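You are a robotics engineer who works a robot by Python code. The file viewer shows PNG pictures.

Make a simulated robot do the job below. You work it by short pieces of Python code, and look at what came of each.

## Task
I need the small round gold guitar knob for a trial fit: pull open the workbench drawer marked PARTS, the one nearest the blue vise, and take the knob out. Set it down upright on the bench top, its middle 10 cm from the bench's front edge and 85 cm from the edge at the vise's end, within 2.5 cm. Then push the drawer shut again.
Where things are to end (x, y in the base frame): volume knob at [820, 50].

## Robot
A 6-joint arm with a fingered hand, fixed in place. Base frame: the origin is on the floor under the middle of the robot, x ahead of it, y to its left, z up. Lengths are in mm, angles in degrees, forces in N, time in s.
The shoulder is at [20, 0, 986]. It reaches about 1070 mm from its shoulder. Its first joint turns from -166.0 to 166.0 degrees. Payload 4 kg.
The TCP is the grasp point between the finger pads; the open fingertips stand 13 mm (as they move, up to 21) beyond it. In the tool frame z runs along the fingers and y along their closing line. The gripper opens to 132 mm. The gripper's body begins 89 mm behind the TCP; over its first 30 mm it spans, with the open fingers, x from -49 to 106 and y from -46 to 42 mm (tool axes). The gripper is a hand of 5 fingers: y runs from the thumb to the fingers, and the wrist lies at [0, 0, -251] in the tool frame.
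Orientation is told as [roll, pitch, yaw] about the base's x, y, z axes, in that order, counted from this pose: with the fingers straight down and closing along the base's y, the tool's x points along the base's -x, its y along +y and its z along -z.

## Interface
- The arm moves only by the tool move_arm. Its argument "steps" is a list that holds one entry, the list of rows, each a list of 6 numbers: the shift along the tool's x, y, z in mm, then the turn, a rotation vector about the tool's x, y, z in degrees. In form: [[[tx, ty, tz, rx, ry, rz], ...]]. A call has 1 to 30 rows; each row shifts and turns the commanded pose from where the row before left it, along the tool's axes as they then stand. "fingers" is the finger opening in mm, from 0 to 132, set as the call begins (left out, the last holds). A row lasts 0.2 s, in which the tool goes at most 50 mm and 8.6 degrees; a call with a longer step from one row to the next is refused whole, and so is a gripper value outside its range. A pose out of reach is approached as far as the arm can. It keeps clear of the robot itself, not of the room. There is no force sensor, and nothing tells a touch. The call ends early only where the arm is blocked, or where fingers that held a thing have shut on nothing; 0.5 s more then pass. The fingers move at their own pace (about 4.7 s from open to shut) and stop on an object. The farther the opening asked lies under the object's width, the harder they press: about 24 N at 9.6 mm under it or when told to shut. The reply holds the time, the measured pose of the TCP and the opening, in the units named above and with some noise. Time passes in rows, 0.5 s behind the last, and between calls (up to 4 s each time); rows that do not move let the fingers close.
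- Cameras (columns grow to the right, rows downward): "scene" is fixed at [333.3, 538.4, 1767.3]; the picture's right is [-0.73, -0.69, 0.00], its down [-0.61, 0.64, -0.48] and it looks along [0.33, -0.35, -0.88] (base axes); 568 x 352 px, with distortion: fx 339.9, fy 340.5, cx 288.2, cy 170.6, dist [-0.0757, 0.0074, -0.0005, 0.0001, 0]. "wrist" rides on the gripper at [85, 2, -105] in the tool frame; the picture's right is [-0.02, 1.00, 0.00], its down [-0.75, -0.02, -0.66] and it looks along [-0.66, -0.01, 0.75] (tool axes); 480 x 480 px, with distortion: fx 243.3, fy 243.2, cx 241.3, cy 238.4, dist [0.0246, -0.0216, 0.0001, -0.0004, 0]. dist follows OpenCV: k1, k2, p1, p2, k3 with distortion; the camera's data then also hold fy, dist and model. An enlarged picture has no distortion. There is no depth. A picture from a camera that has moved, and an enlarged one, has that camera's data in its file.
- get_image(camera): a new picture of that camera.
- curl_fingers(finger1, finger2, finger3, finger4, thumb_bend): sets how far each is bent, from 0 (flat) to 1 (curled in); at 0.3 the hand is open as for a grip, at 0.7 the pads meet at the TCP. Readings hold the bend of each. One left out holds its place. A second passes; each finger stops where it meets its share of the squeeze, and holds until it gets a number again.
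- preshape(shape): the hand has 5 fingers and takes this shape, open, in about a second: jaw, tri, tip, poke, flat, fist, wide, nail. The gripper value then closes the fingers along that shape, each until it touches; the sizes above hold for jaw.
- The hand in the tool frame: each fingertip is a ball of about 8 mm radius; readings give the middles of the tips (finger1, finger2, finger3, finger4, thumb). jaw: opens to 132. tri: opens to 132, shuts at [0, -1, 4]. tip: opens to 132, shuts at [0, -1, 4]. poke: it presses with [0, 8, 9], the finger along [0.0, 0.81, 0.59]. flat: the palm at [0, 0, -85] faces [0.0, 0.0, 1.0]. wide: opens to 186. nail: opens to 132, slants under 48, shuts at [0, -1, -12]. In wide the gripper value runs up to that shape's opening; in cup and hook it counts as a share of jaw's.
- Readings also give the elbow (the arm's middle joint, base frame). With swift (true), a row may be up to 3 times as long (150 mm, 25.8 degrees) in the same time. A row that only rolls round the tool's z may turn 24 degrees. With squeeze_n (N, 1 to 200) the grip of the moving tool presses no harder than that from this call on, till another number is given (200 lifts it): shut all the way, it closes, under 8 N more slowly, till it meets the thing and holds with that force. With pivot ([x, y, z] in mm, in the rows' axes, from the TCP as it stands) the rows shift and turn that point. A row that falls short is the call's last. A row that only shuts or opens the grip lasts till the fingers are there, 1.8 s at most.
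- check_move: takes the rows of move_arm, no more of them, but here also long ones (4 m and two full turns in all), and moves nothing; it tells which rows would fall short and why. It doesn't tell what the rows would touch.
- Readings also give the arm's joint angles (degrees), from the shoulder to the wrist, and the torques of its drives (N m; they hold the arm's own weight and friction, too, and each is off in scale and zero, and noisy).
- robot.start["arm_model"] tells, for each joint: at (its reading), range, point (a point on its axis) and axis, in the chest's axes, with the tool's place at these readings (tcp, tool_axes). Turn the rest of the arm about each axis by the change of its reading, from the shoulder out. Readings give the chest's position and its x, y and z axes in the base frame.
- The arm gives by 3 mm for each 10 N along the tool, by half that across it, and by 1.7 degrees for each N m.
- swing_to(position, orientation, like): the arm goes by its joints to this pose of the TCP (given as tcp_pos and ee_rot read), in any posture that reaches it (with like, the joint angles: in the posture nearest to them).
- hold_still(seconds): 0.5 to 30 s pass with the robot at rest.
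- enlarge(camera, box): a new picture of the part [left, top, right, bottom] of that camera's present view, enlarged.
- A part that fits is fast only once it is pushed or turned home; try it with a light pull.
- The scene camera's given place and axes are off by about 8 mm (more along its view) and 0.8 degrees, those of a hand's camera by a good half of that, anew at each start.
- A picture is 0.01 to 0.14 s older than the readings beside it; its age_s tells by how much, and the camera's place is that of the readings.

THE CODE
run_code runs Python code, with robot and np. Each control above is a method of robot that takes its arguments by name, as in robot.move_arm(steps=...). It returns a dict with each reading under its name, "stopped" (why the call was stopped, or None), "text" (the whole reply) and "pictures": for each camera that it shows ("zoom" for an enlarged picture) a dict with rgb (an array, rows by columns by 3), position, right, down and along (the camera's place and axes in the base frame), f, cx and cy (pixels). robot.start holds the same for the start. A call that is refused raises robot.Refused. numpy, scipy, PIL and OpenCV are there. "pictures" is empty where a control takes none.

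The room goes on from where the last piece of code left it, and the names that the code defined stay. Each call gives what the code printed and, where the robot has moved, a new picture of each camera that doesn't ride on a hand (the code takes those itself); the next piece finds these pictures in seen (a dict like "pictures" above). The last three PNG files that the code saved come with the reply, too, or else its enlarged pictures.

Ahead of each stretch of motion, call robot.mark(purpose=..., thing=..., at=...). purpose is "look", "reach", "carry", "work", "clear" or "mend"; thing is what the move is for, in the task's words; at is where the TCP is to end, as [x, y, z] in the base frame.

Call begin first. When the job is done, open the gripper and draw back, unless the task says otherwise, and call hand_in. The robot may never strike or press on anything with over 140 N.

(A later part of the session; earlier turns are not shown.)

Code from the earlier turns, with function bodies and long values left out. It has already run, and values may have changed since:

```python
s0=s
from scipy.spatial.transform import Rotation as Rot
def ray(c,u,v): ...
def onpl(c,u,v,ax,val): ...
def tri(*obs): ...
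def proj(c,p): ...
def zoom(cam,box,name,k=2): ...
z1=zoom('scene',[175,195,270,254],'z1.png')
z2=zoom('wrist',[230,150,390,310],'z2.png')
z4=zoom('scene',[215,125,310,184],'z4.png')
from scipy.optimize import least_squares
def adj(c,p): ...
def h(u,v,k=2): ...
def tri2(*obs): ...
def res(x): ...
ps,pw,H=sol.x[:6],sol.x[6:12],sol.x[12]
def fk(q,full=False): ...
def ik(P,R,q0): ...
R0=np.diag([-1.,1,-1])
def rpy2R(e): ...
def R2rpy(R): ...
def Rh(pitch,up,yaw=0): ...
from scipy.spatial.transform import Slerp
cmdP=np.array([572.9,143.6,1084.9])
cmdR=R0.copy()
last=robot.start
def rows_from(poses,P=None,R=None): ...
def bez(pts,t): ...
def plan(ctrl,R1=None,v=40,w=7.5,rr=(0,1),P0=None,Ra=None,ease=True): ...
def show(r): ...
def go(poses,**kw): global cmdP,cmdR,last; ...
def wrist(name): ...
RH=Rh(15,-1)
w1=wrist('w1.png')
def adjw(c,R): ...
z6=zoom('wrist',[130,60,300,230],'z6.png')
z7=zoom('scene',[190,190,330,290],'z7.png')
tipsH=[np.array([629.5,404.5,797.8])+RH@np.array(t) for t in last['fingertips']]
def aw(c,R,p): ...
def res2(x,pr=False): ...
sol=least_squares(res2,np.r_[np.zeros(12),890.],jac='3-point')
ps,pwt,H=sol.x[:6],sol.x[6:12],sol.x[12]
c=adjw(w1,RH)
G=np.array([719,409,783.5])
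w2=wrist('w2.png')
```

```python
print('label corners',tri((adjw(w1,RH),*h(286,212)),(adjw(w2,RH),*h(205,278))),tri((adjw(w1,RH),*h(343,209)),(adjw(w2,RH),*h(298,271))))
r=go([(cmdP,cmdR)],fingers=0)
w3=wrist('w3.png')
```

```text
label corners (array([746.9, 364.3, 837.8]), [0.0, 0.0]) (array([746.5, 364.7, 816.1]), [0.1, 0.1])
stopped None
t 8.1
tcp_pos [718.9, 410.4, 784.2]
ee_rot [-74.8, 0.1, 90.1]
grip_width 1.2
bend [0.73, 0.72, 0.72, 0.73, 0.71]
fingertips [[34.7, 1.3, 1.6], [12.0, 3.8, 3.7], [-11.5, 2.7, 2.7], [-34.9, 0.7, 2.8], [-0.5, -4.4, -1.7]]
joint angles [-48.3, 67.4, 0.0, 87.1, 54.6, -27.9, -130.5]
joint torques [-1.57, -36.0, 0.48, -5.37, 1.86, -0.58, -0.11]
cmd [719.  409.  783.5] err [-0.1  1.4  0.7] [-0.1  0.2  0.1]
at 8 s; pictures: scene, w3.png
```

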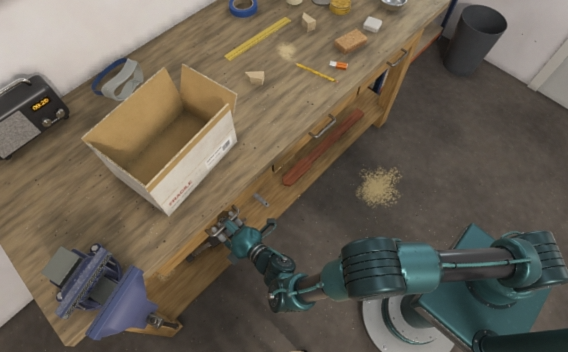

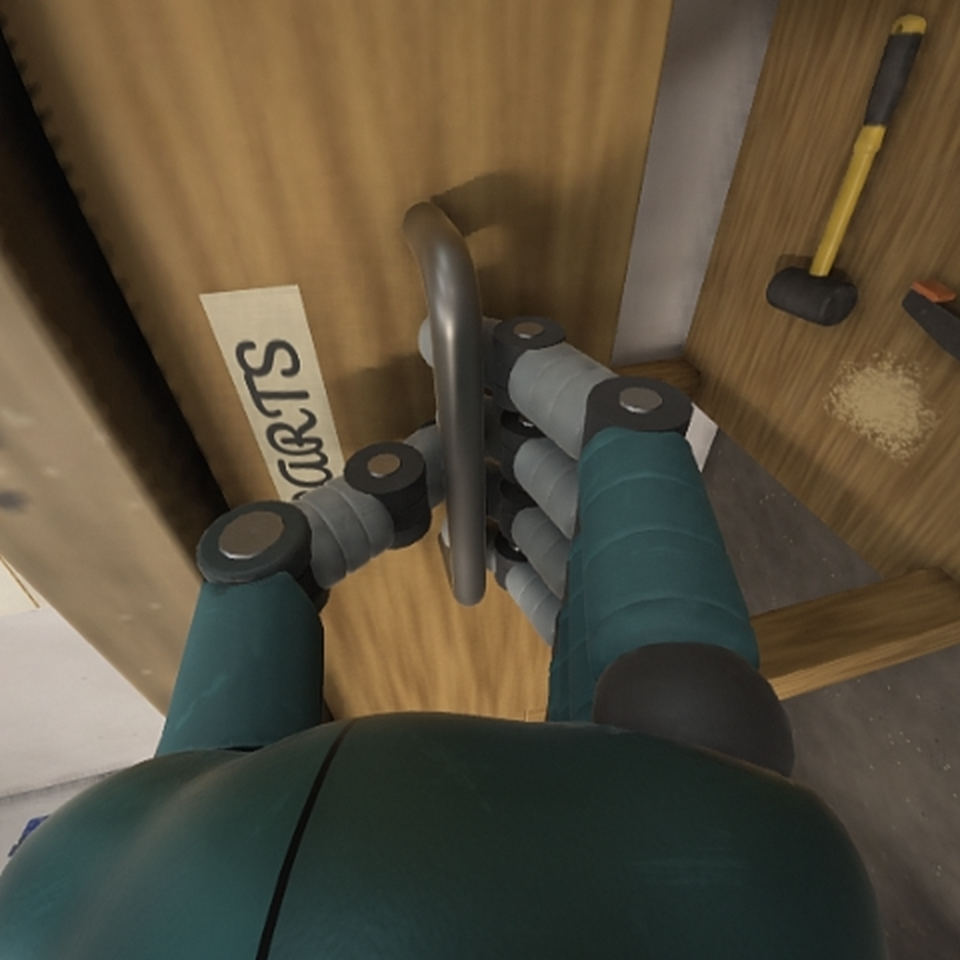

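```python
robot.mark(purpose='work',thing='PARTS drawer',at=[509,409,783.5])
r=go(plan([[509,409,783.5]],v=18))
w4=wrist('w4.png')
z9=zoom('scene',[160,170,330,320],'z9.png')
```

```text
stopped None
t 11.3
tcp_pos [509.8, 409.0, 783.4]
ee_rot [-74.8, 0.1, 90.1]
grip_width 0.1
bend [0.74, 0.72, 0.72, 0.74, 0.73]
fingertips [[35.5, -1.8, 2.4], [11.8, 2.0, 3.9], [-11.7, 1.8, 4.3], [-34.5, -0.8, 2.9], [-0.2, -4.1, 0.3]]
joint angles [-68.6, 64.4, 0.0, 115.1, 73.6, -20.6, -96.6]
joint torques [-1.15, -32.11, 0.33, -1.04, 2.9, 0.32, -0.02]
cmd [509.  409.  783.5] err [ 0.8  0.  -0.1] [-0.1  0.2  0.1]
at 11 s; pictures: scene, w4.png, z9.png
```

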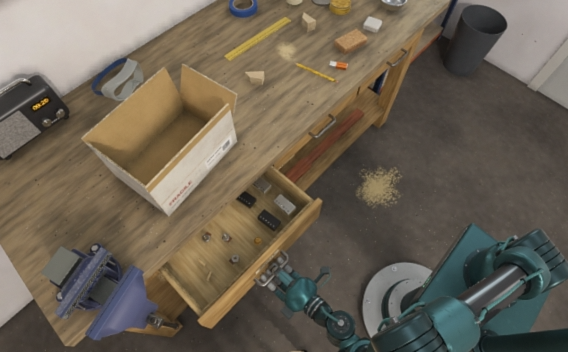

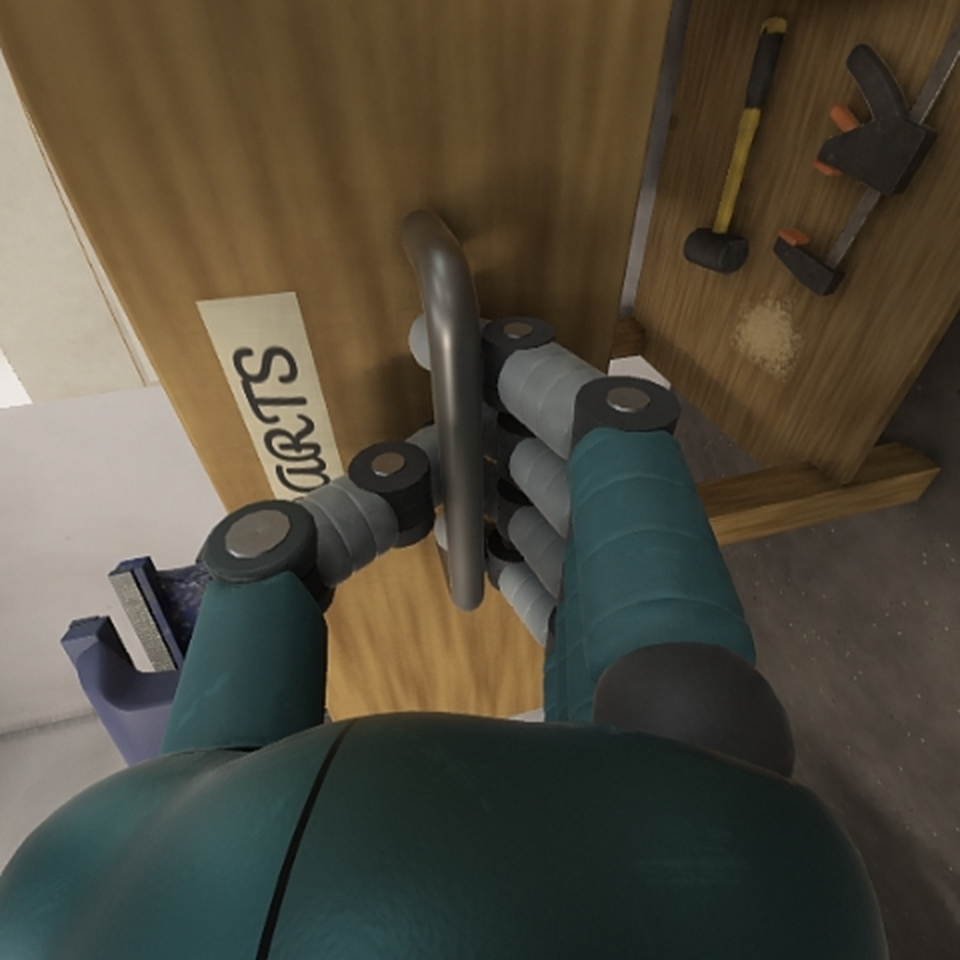

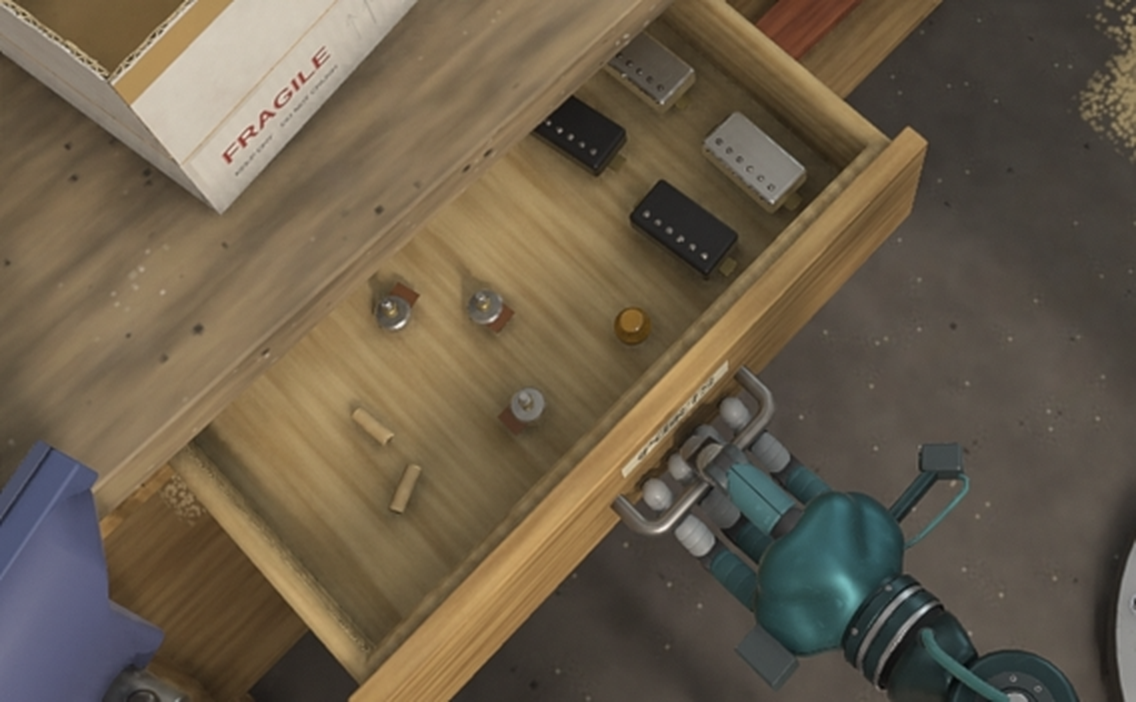

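```python
z10=zoom('scene',[215,212,310,271],'z10.png',3)
s=adj(z9,ps)
for Z in (735,745,755):
    print(Z,'knob base',onpl(s,*h(632,327),2,Z),'pickup corner',onpl(s,*h(706,280),2,Z),onpl(s,*h(632,226),2,Z),'pot',onpl(s,*h(528,408),2,Z),onpl(s,*h(487,310),2,Z),'floor front',onpl(s,*h(648,367),2,Z))
c=adjw(w4,RH)
print('label',onpl(c,*h(196,301),2,837.8),onpl(c,*h(196,301),1,364.3))
print('front top edge',onpl(c,*h(110,290),0,530),onpl(c,*h(30,120),0,530),'bottom',onpl(c,*h(645,160),0,530))
for Z in (830,840,850):
    print(Z,'front top outer',onpl(s,*h(927,145),2,Z),'inner',onpl(s,*h(908,126),2,Z),'inner wall',onpl(s,*h(870,146),2,Z),onpl(s,*h(891,143),2,Z),onpl(s,*h(370,655),2,Z))
```

```text
735 knob base [613.2 372.7 735. ] pickup corner [599.8 314.  735. ] [665.5 321.6 735. ] pot [624.1 458.9 735. ] [694.2 432.7 735. ] floor front [585.6 384.6 735. ]
745 knob base [610.6 374.3 745. ] pickup corner [597.2 316.2 745. ] [662.3 323.7 745. ] pot [621.3 459.7 745. ] [690.8 433.7 745. ] floor front [583.2 386.1 745. ]
755 knob base [607.9 375.9 755. ] pickup corner [594.7 318.4 755. ] [659.1 325.9 755. ] pot [618.6 460.5 755. ] [687.3 434.8 755. ] floor front [580.8 387.6 755. ]
label [529.2 364.2 837.8] [529.4 364.3 837.9]
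front top edge [530.  360.2 854. ] [530.  329.1 853.3] bottom [530.  342.7 728.2]
830 front top outer [534.3 168.4 830. ] inner [552.4 166.7 830. ] inner wall [561.2 194.9 830. ] [552.6 183.7 830. ] [560.  621.3 830. ]
840 front top outer [532.2 172.4 840. ] inner [550.1 170.6 840. ] inner wall [558.9 198.5 840. ] [550.3 187.5 840. ] [557.6 620.4 840. ]
850 front top outer [530.1 176.3 850. ] inner [547.8 174.6 850. ] inner wall [556.5 202.2 850. ] [548.  191.3 850. ] [555.3 619.6 850. ]
at 11 s; pictures: z10.png
```

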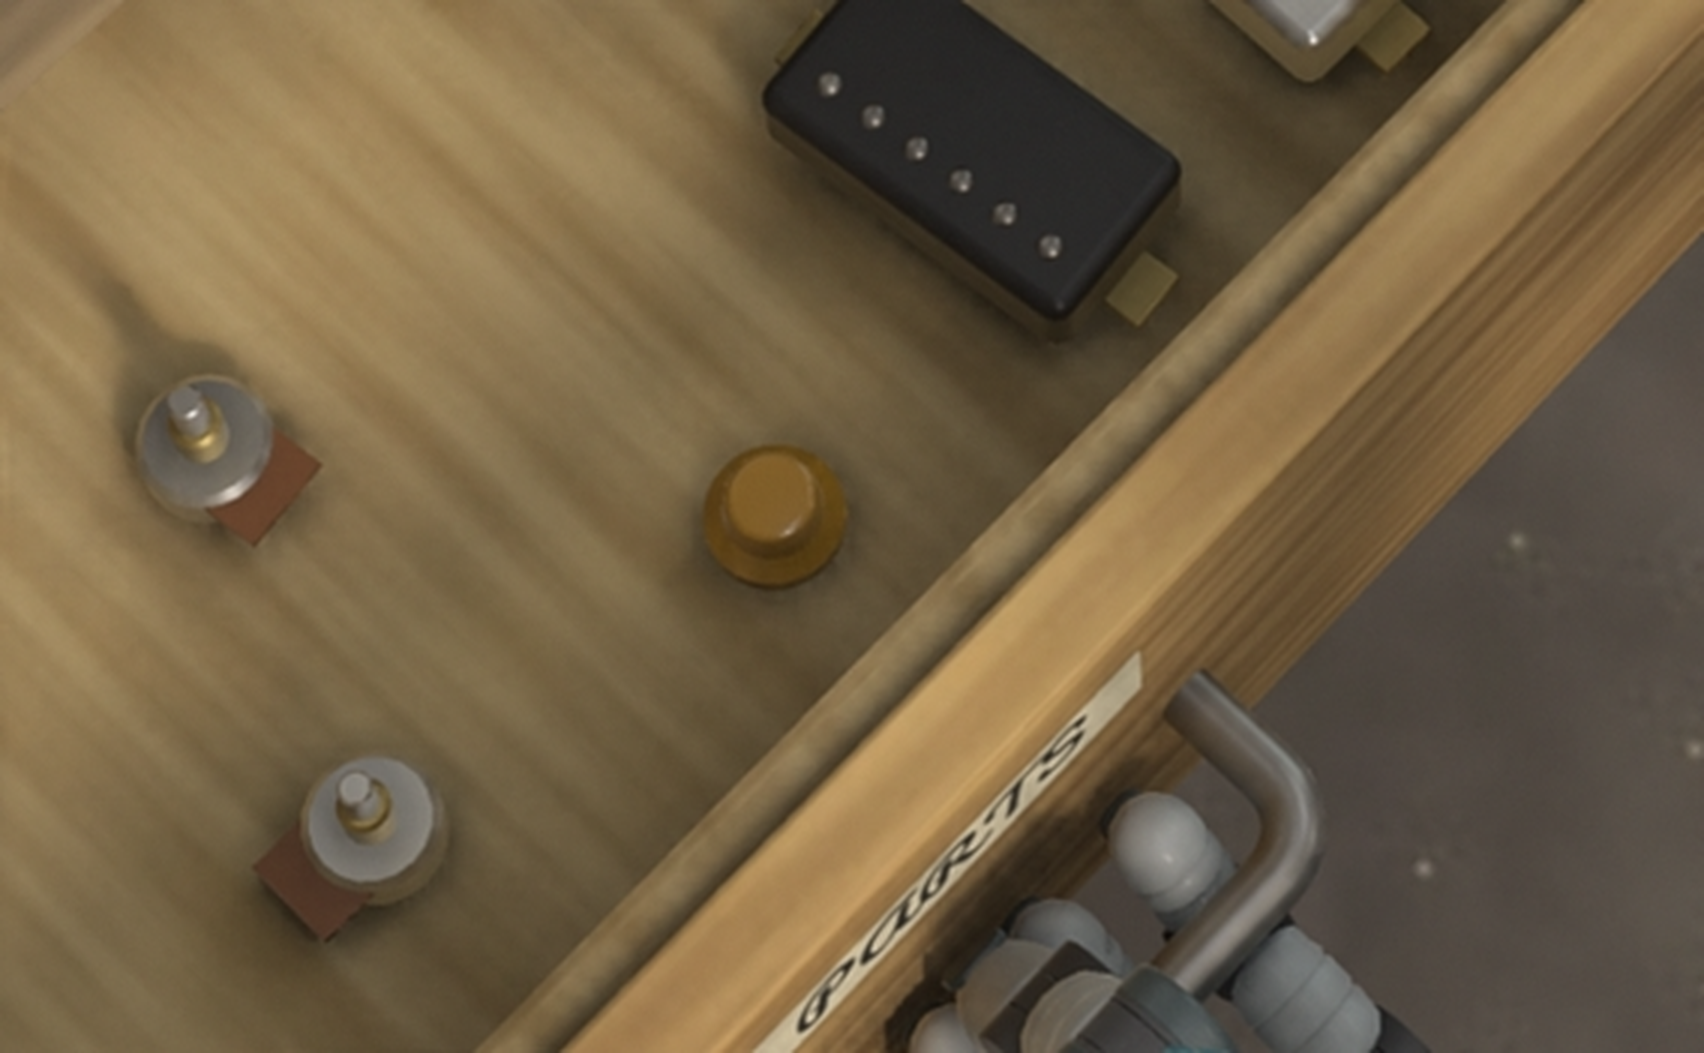

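```python
def totool(c,u,v,P,R,yt):
    o,d=ray(c,u,v);o=R.T@(o-P);d=R.T@d;return o+d*(yt-o[1])/d[1]
s=adj(z7,ps);P1=np.array([629.5,404.5,797.8])
for nm,pts,yt in(('cam',[(783,318),(843,318),(843,358),(783,354)],-11),('bracket',[(733,412),(785,358),(748,430),(806,370)],0),('block',[(500,610),(535,573),(590,620),(555,655)],-10),('palm',[(535,500),(545,465),(630,385),(665,380),(745,430),(750,480),(590,612),(535,570)],0)):
    print(nm,[totool(s,*h(*p),P1,RH,yt) for p in pts])
# the same parts seen at the start pose
def camtool(c,P,R):
    c=dict(c);c['position']=R.T@(c['position']-P)
    for k in('right','down','along'):c[k]=R.T@c[k]
    return c
a=camtool(s,P1,RH);b=camtool(adj(s0,ps),np.array([572.9,143.6,1084.9]),R0)
print('block',tri((a,*h(546,617)),(b,*h(932,287,3))),'cam',tri((a,*h(812,340)),(b,*h(1103,407,3))))
```

```text
cam [array([  90.9,  -11. , -106. ]), array([ 106.6,  -11. , -125.6]), array([  93.4,  -11. , -137.9]), array([  79.2,  -11. , -117.3])]
bracket [array([  50.1,    0. , -113.8]), array([  81.1,    0. , -113.9]), array([  48.4,    0. , -124.2]), array([  82.8,    0. , -124.5])]
block [array([ -69.9,  -10. , -105.3]), array([ -50.8,  -10. , -105. ]), array([ -49.3,  -10. , -135.9]), array([ -67.6,  -10. , -135.3])]
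palm [array([-29.1,   0. , -77.3]), array([-16.2,  -0. , -69.3]), array([ 31.1,   0. , -71.3]), array([ 42.1,   0. , -81.3]), array([  47.6,    0. , -123.2]), array([  33.5,    0. , -139.9]), array([ -46.1,    0. , -128.9]), array([-48.9,   0. , -99.1])]
block (array([ -61.9,   -1.2, -118.6]), [3.1, 3.1]) cam (array([  91. ,   -2.8, -118.9]), [2.3, 2.3])
at 11 s; pictures: none, as the robot has not moved
```

```python
RG=Rot.from_euler('x',3,degrees=True).as_matrix()@Rot.from_euler('y',6,degrees=True).as_matrix()@R0
def hand_spheres(op):
    S=[];y=op/2+8
    for x in(-35,-12,12,35):S+=[(x,y,5,10),(x,y+17,-8,10),(x,38+op*.35,-40,12),(x,38,-85,15)]
    S+=[(0,-y-2,3,10),(0,-y-17,-12,11),(0,-40-op*.35,-44,13),(0,-38,-85,15)]
    S+=[(93,0,-119,20),(65,0,-118,8),(-60,0,-112,17),(-60,0,-128,17),(0,0,-110,52),(0,0,-170,42),(0,0,-251,65)]
    return np.array(S,float)
def boxes(xf):
    return {'front':([xf,176,727],[xf+18,642,854]),'inner':([xf+18,190,727],[xf+31,630,840]),'handle':([xf-39,349,779],[xf-27,471,791]),'bench':([720,-1000,858],[1450,905,897]),'box':([800,200,897],[1120,570,1180]),'vise':([560,660,800],[900,900,1100])}
def clear(poses,op,xf,P0=None,Ra=None):
    S=hand_spheres(op);out={};prev=(cmdP if P0 is None else P0,cmdR if Ra is None else Ra)
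    for i,(P,R) in enumerate(poses):
        sl=Slerp([0,1],Rot.from_matrix([prev[1],R]))
        for t in(.25,.5,.75,1):
            W=prev[0]+(P-prev[0])*t+S[:,:3]@sl(t).as_matrix().T
            for k,(lo,hi) in boxes(xf).items():
                d=np.linalg.norm(W-np.clip(W,lo,hi),axis=1)-S[:,3];j=d.argmin()
                if k not in out or d[j]<out[k][0]:out[k]=(round(float(d[j]),1),i,int(j))
        prev=(P,R)
    return out
K=np.array([611,374,757.]);HOV=K-RG[:,2]*115
Pb=cmdP-RH[:,2]*36
pl=[(cmdP-RH[:,2]*14,RH),(Pb,RH)]+plan([[430,409,810],[470,395,960],[600,372,950],HOV],RG,P0=Pb,Ra=RH,ease=False,w=7.8)
print(len(pl),HOV,clear(pl,26,529.3))
print(robot.check_move(steps=[rows_from(pl)])['text'])
q=last['joint angles']
for P,R in pl:
    q,e=ik(P,R,q);print(P,q,round(e,1))
print(clear([(K,RG)],36,529.3,HOV,RG))
```

```text
17 [623.  368.  871.2] {'front': (4.8, 0, 16), 'inner': (22.8, 0, 16), 'handle': (2.1, 1, 0), 'bench': (47.4, 16, 2), 'box': (85.7, 16, 26), 'vise': (178.5, 12, 26)}
every row is in reach
fingertips at the last pose, as now bent (base frame): [[587.0, 366.0, 872.0], [610.0, 370.0, 869.0], [634.0, 371.0, 866.0], [657.0, 368.0, 865.0], [622.0, 364.0, 871.0]]
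[495.5 409.  787.1] [-70.3  64.    0.  116.6  74.3 -19.2 -94.7] 0.0
[474.2 409.  792.8] [-72.8  63.3   0.  118.9  75.  -17.2 -92.4] 0.0
[461.7 408.2 806.1] [-73.8  58.4   0.  118.4  69.6 -10.3 -93.3] 0.0
[458.7 406.4 824.5] [-73.2  53.3   0.  117.   64.6  -3.9 -95.2] 0.0
[461.1 404.2 843. ] [-71.6  48.7   0.  114.7  60.3   2.4 -97. ] 0.0
[467.3 401.5 860.5] [-69.4  45.    0.  111.6  56.4   8.7 -98.6] 0.0
[476.3 398.6 876.8] [-66.6  42.    0.  108.   52.9  15.2 -99.8] 0.0
[487.9 395.5 891.2] [ -63.5   39.9    0.   103.8   49.7   21.8 -100.5] 0.0
[501.7 392.1 903.5] [ -60.    38.7    0.    99.2   46.5   28.5 -100.6] 0.0
[517.4 388.5 913.1] [ -56.3   38.3    0.    94.3   43.2   35.2 -100. ] 0.0
[534.7 384.8 919.5] [-52.4  38.7   0.   89.1  39.6  41.9 -98.6] 0.0
[553.  381.1 921.9] [-48.4  39.8   0.   83.7  35.4  48.3 -96. ] 0.0
[571.3 377.5 920. ] [-44.4  41.6   0.   78.6  30.1  54.4 -91.8] 0.0
[588.6 374.2 913.6] [-40.3  43.7   0.   73.8  22.9  59.8 -85.4] 0.0
[603.7 371.4 902.8] [-36.1  46.1   0.   69.7  13.   64.1 -76. ] 0.0
[615.5 369.3 888.3] [-31.9  48.9   0.   66.2   0.1  67.  -63.5] 0.0
[623.  368.  871.2] [-27.7  52.1   0.   62.8 -14.9  68.4 -48.7] 0.0
{'front': (10.9, 0, 20), 'inner': (5.4, 0, 12), 'handle': (65.2, 0, 13), 'bench': (17.3, 0, 23), 'box': (88.7, 0, 26), 'vise': (225.4, 0, 2)}
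at 11 s; pictures: scene
```

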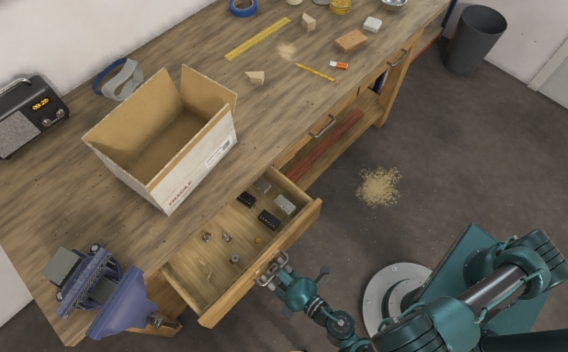

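```python
cl=clear(pl[3:],28,529.3,*pl[2]);print(cl);assert min(v[0] for v in cl.values())>12
robot.mark(purpose='clear',thing='handle of the PARTS drawer',at=Pb.round().tolist())
r=go([(cmdP,cmdR)],fingers=27)
assert r['grip_width']>22
robot.mark(purpose='reach',thing='gold guitar knob',at=HOV.round().tolist())
r=go(pl)
if not r['stopped']:
    r=robot.preshape(shape='tri');show(r);last=r
w5=wrist('w5.png')
z11=zoom('scene',[160,150,330,320],'z11.png')
```

```text
{'front': (29.5, 5, 0), 'inner': (31.4, 13, 12), 'handle': (18.1, 0, 0), 'bench': (47.4, 13, 2), 'box': (85.7, 13, 26), 'vise': (178.5, 9, 26)}
stopped None
t 13.4
tcp_pos [506.8, 410.1, 784.0]
ee_rot [-75.0, 0.3, 90.1]
grip_width 28.8
bend [0.62, 0.62, 0.62, 0.62, 0.61]
fingertips [[35.1, 20.2, 5.3], [11.9, 20.3, 5.1], [-12.2, 21.2, 4.9], [-35.4, 21.2, 4.5], [-0.7, -22.7, 2.2]]
joint angles [-69.0, 64.5, 0.0, 115.3, 73.7, -20.3, -96.2]
joint torques [1.98, -33.37, 0.46, -2.27, 3.8, -0.02, -0.03]
cmd [509.  409.  783.5] err [-2.2  1.1  0.5] [-0.3 -0.   0.1]
stopped None
t 17.5
tcp_pos [623.3, 369.1, 872.0]
ee_rot [2.9, 6.1, 0.3]
grip_width 27.6
bend [0.62, 0.62, 0.62, 0.62, 0.62]
fingertips [[35.1, 20.2, 5.3], [11.9, 20.3, 5.1], [-12.2, 21.2, 4.9], [-35.4, 21.2, 4.5], [0.0, -24.4, 3.1]]
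joint angles [-27.8, 52.1, 0.0, 62.7, -14.9, 68.6, -48.6]
joint torques [-0.54, -37.95, 0.16, -9.61, 0.11, 0.18, -0.08]
cmd [623.  368.  871.2] err [0.3 1.1 0.8] [-0.1  0.1 -0. ]
stopped None
t 18.4
tcp_pos [622.7, 368.2, 871.4]
ee_rot [3.1, 6.1, 0.2]
grip_width 131.4
bend [0.05, 0.31, 0.31, 0.1, 0.31]
fingertips [[34.8, 99.5, -9.9], [12.3, 71.9, 6.2], [-11.6, 71.9, 6.4], [-35.1, 93.0, -5.3], [0.2, -70.3, 4.9]]
joint angles [-27.7, 52.0, 0.0, 62.7, -15.1, 68.6, -48.4]
joint torques [0.88, -36.98, 0.66, -8.72, 0.07, 0.09, -0.14]
at 18 s; pictures: scene, w5.png, z11.png
```

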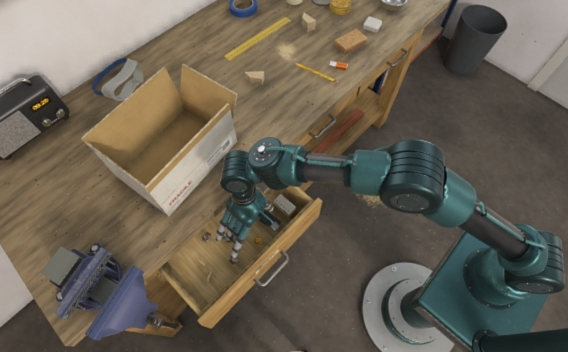

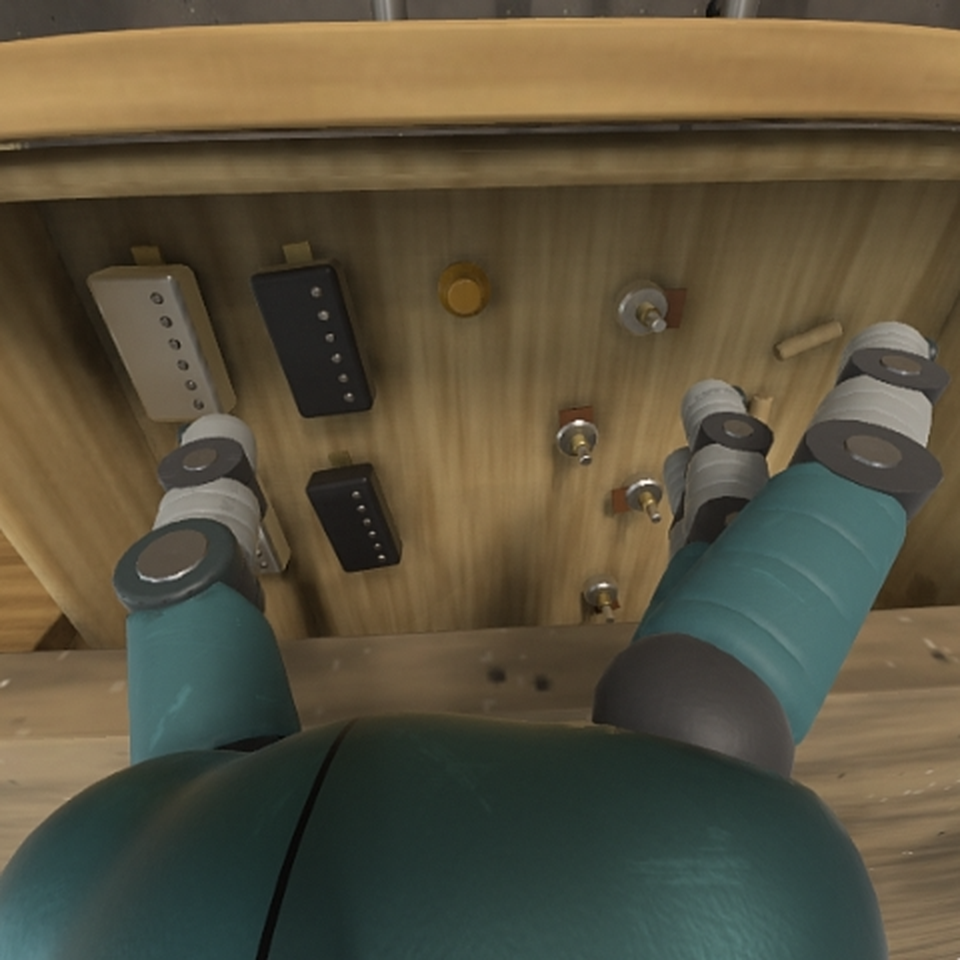

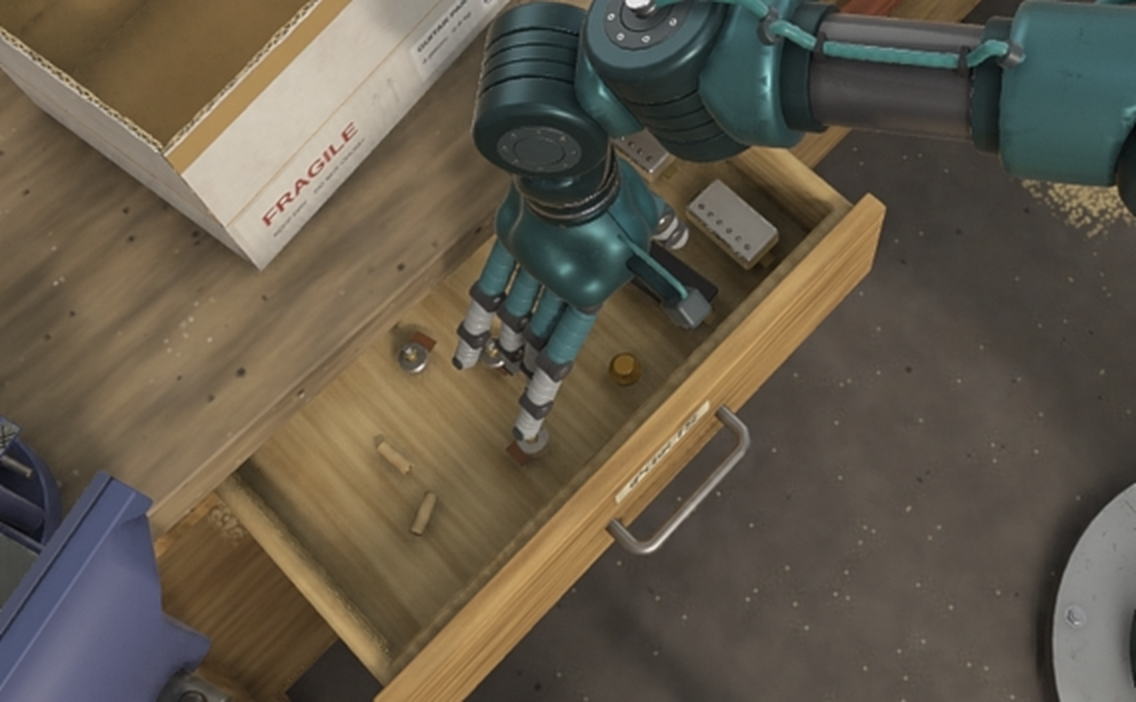

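```python
z12=zoom('wrist',[192,105,272,185],'z12.png')
z13=zoom('wrist',[120,80,360,320],'z13.png',3)
z14=zoom('scene',[215,212,310,271],'z14.png',3)
```

```text
at 18 s; pictures: z12.png, z13.png, z14.png
```

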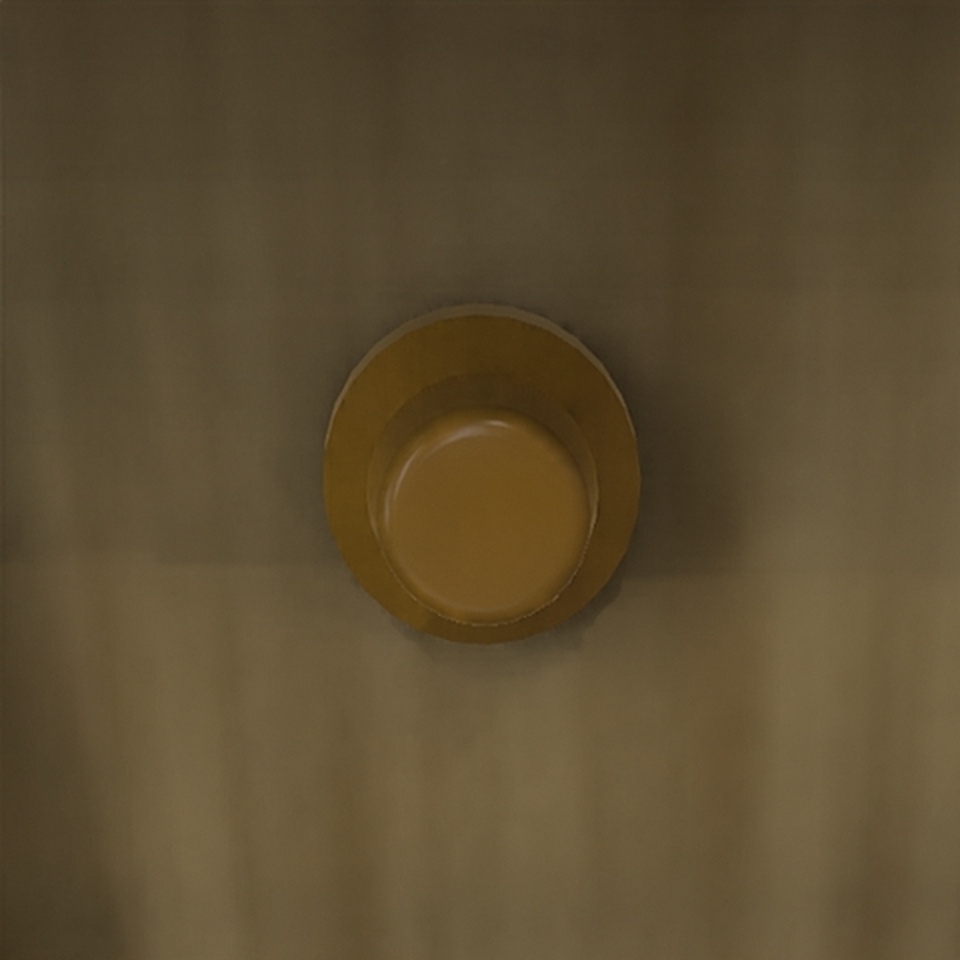

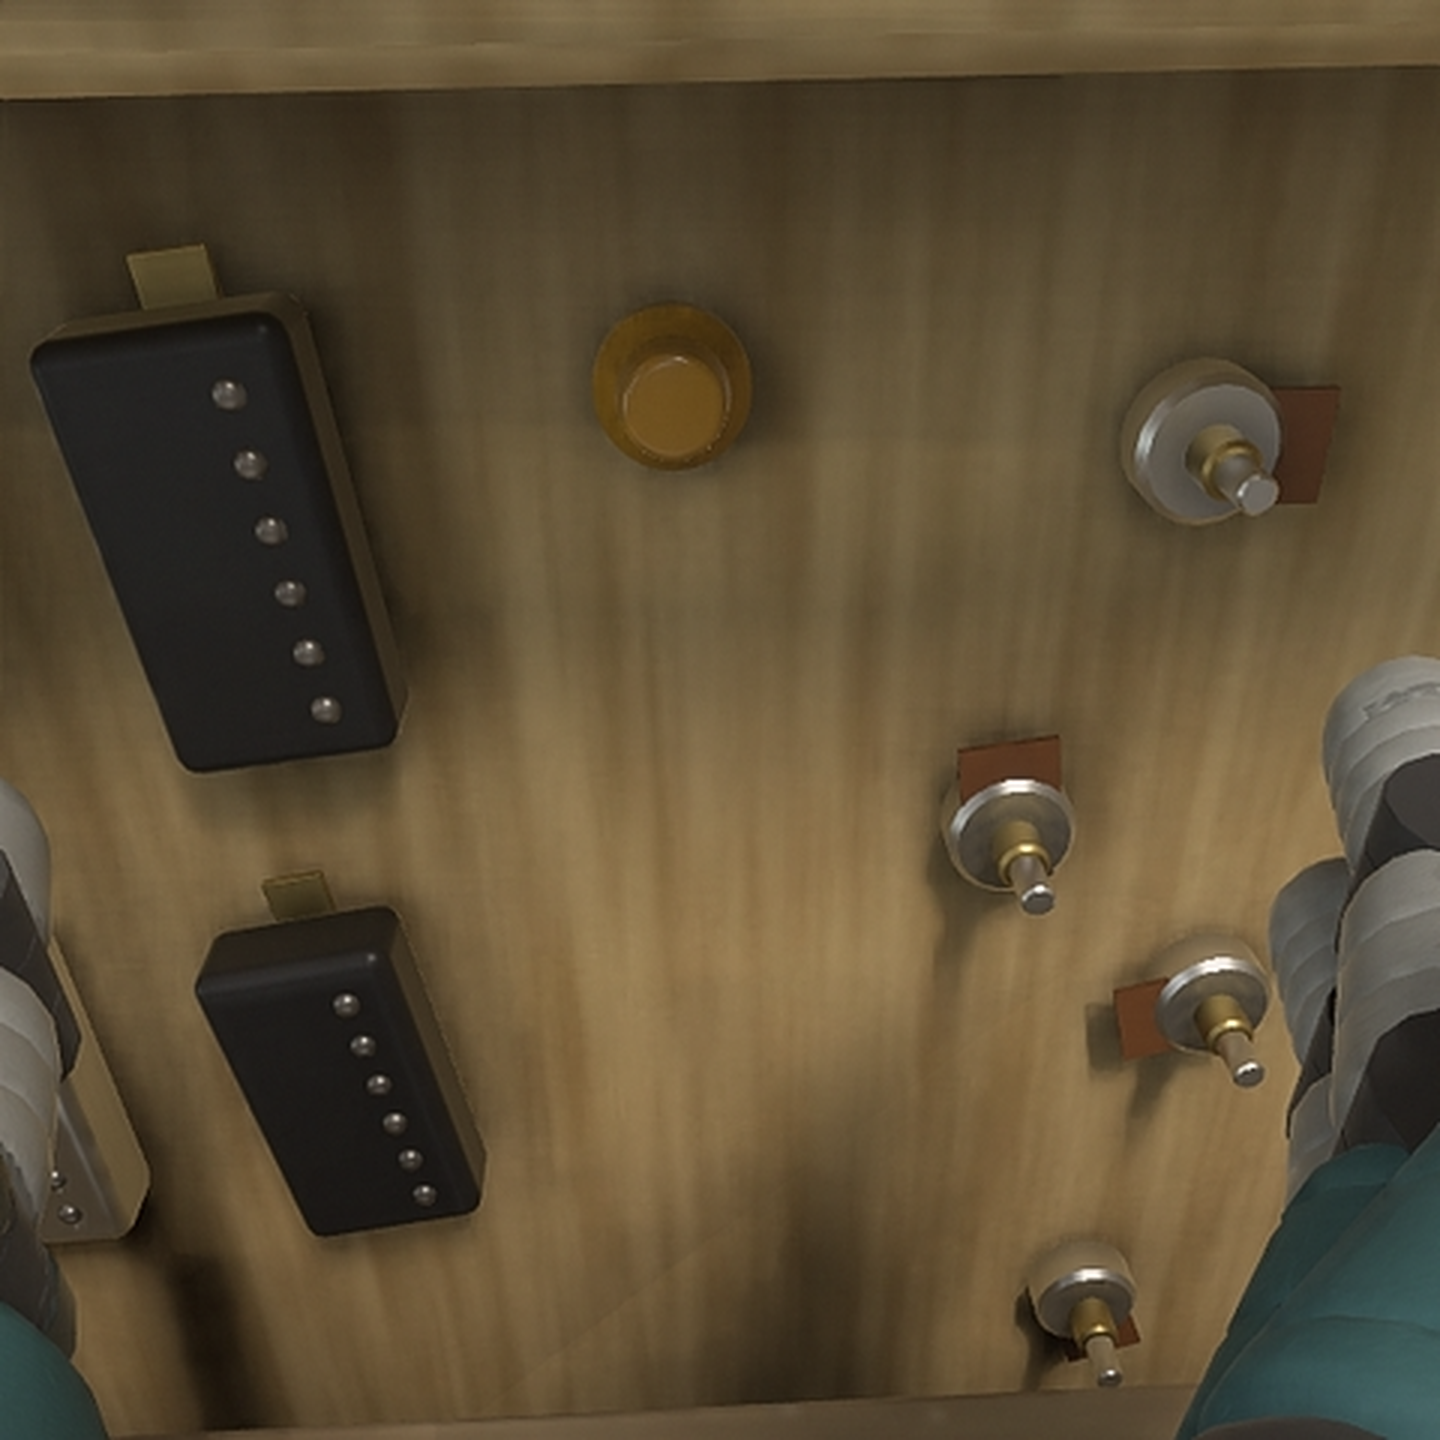

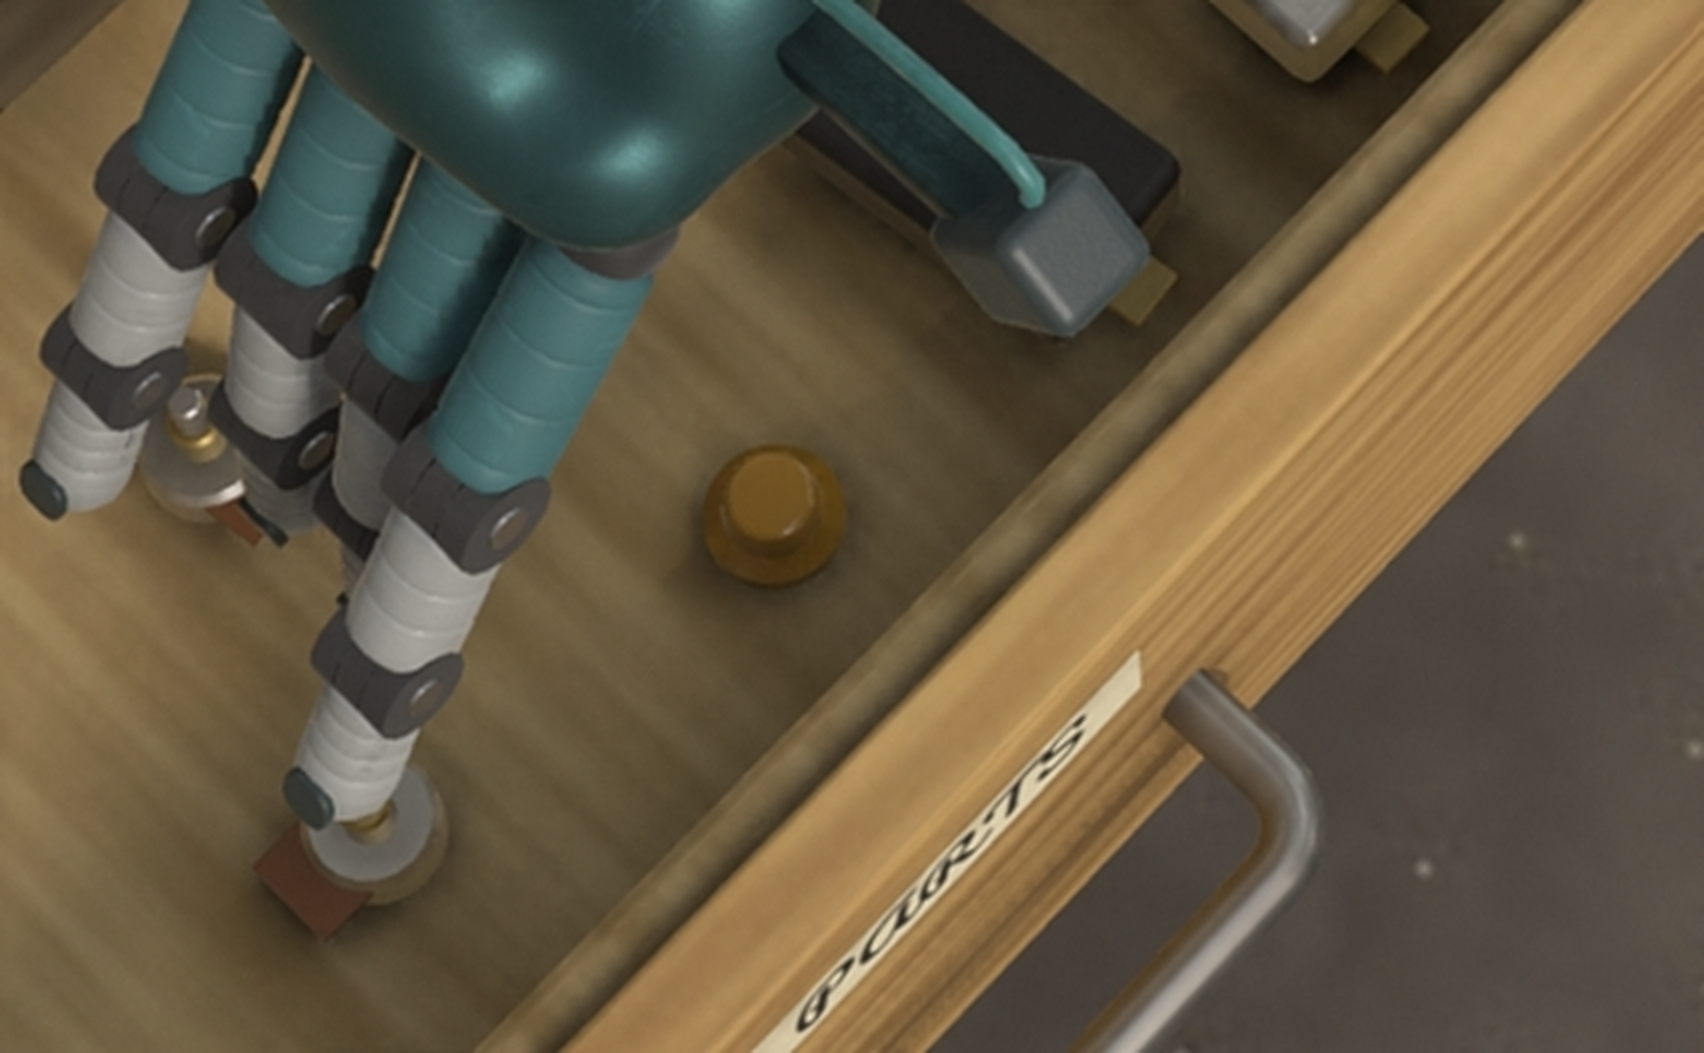

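```python
c=adjw(z13,RG);s=adj(z10,ps)
M={'skirt':((672,387),(776,515)),'top':((675,407),(773,492)),'screw1':((228,395),(1050,246)),'screw6':((326,710),(829,84)),'tab a':((127,254),(1177,276)),'tab b':((204,245),(1139,325)),'pot1 top':((1258,494),(356,787)),'pot1 tab':((1340,387),(325,939)),'pot1 tab2':((1316,503),(254,872)),'pot2 top':((1038,899),(185,403)),'pot2 tab':((958,750),(321,465))}
for k,(a,b) in M.items():print(k,tri((c,*h(*a,3)),(s,*h(*b,3))))
print('specks',tri((adjw(w5,RG),*h(497,676)),(adjw(w1,RH),*h(164,294))),tri((adjw(w5,RG),*h(542,683)),(adjw(w1,RH),*h(171,340))))
c=adjw(w5,RG);print('inner wall foot',onpl(c,*h(470,190),2,750),'front inner top',onpl(c,*h(470,121),2,854),'outer',onpl(c,*h(470,19),2,854))
```

```text
skirt (array([610.1, 372.9, 743.7]), [1.1, 1.1])
top (array([609.1, 373.1, 759.8]), [1.1, 1.1])
screw1 (array([595.5, 317.2, 797.8]), [0.9, 0.9])
screw6 (array([657.9, 311.9, 755.6]), [0.8, 0.8])
tab a (array([583.6, 299.3, 769.1]), [0.6, 0.6])
tab b (array([582.2, 310.4, 770.5]), [0.3, 0.3])
pot1 top (array([619.5, 458.8, 776. ]), [0.8, 0.8])
pot1 tab (array([610.5, 477.8, 754. ]), [0.9, 0.9])
pot1 tab2 (array([628.6, 478.4, 752.7]), [0.2, 0.2])
pot2 top (array([691.3, 434. , 773.3]), [0.2, 0.2])
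pot2 tab (array([673.9, 422.6, 749.2]), [0.4, 0.4])
specks (array([714.7, 379.3, 881.6]), [0.6, 0.6]) (array([714.2, 395.7, 885.7]), [0.5, 0.5])
inner wall foot [567.  376.8 750. ] front inner top [545.1 375.  854. ] outer [528.2 375.6 854. ]
at 18 s; pictures: none, as the robot has not moved
```

```python
K=np.array([610.5,373,760.]);MID=K-RG[:,2]*36
robot.mark(purpose='reach',thing='gold guitar knob',at=K.round().tolist())
r=go(plan([MID],v=7.5),fingers=38)
w6=wrist('w6.png')
z15=zoom('wrist',[100,70,400,370],'z15.png',3)
z16=zoom('wrist',[190,130,270,210],'z16.png')
```

```text
stopped None
t 21.3
tcp_pos [614.0, 371.4, 796.7]
ee_rot [3.1, 6.1, 0.3]
grip_width 38.5
bend [0.01, 0.59, 0.59, 0.05, 0.58]
fingertips [[35.3, 103.4, -12.7], [11.6, 26.5, 5.2], [-12.3, 27.4, 4.9], [-34.6, 98.3, -7.7], [-0.5, -29.9, 3.0]]
joint angles [-28.8, 55.5, 0.0, 68.2, -11.1, 59.8, -51.9]
joint torques [0.18, -37.99, 0.01, -7.99, 0.16, 0.14, -0.06]
cmd [614.3 371.1 795.8] err [-0.3  0.3  0.9] [ 0.1  0.1 -0. ]
at 21 s; pictures: scene, w6.png, z15.png, z16.png
```

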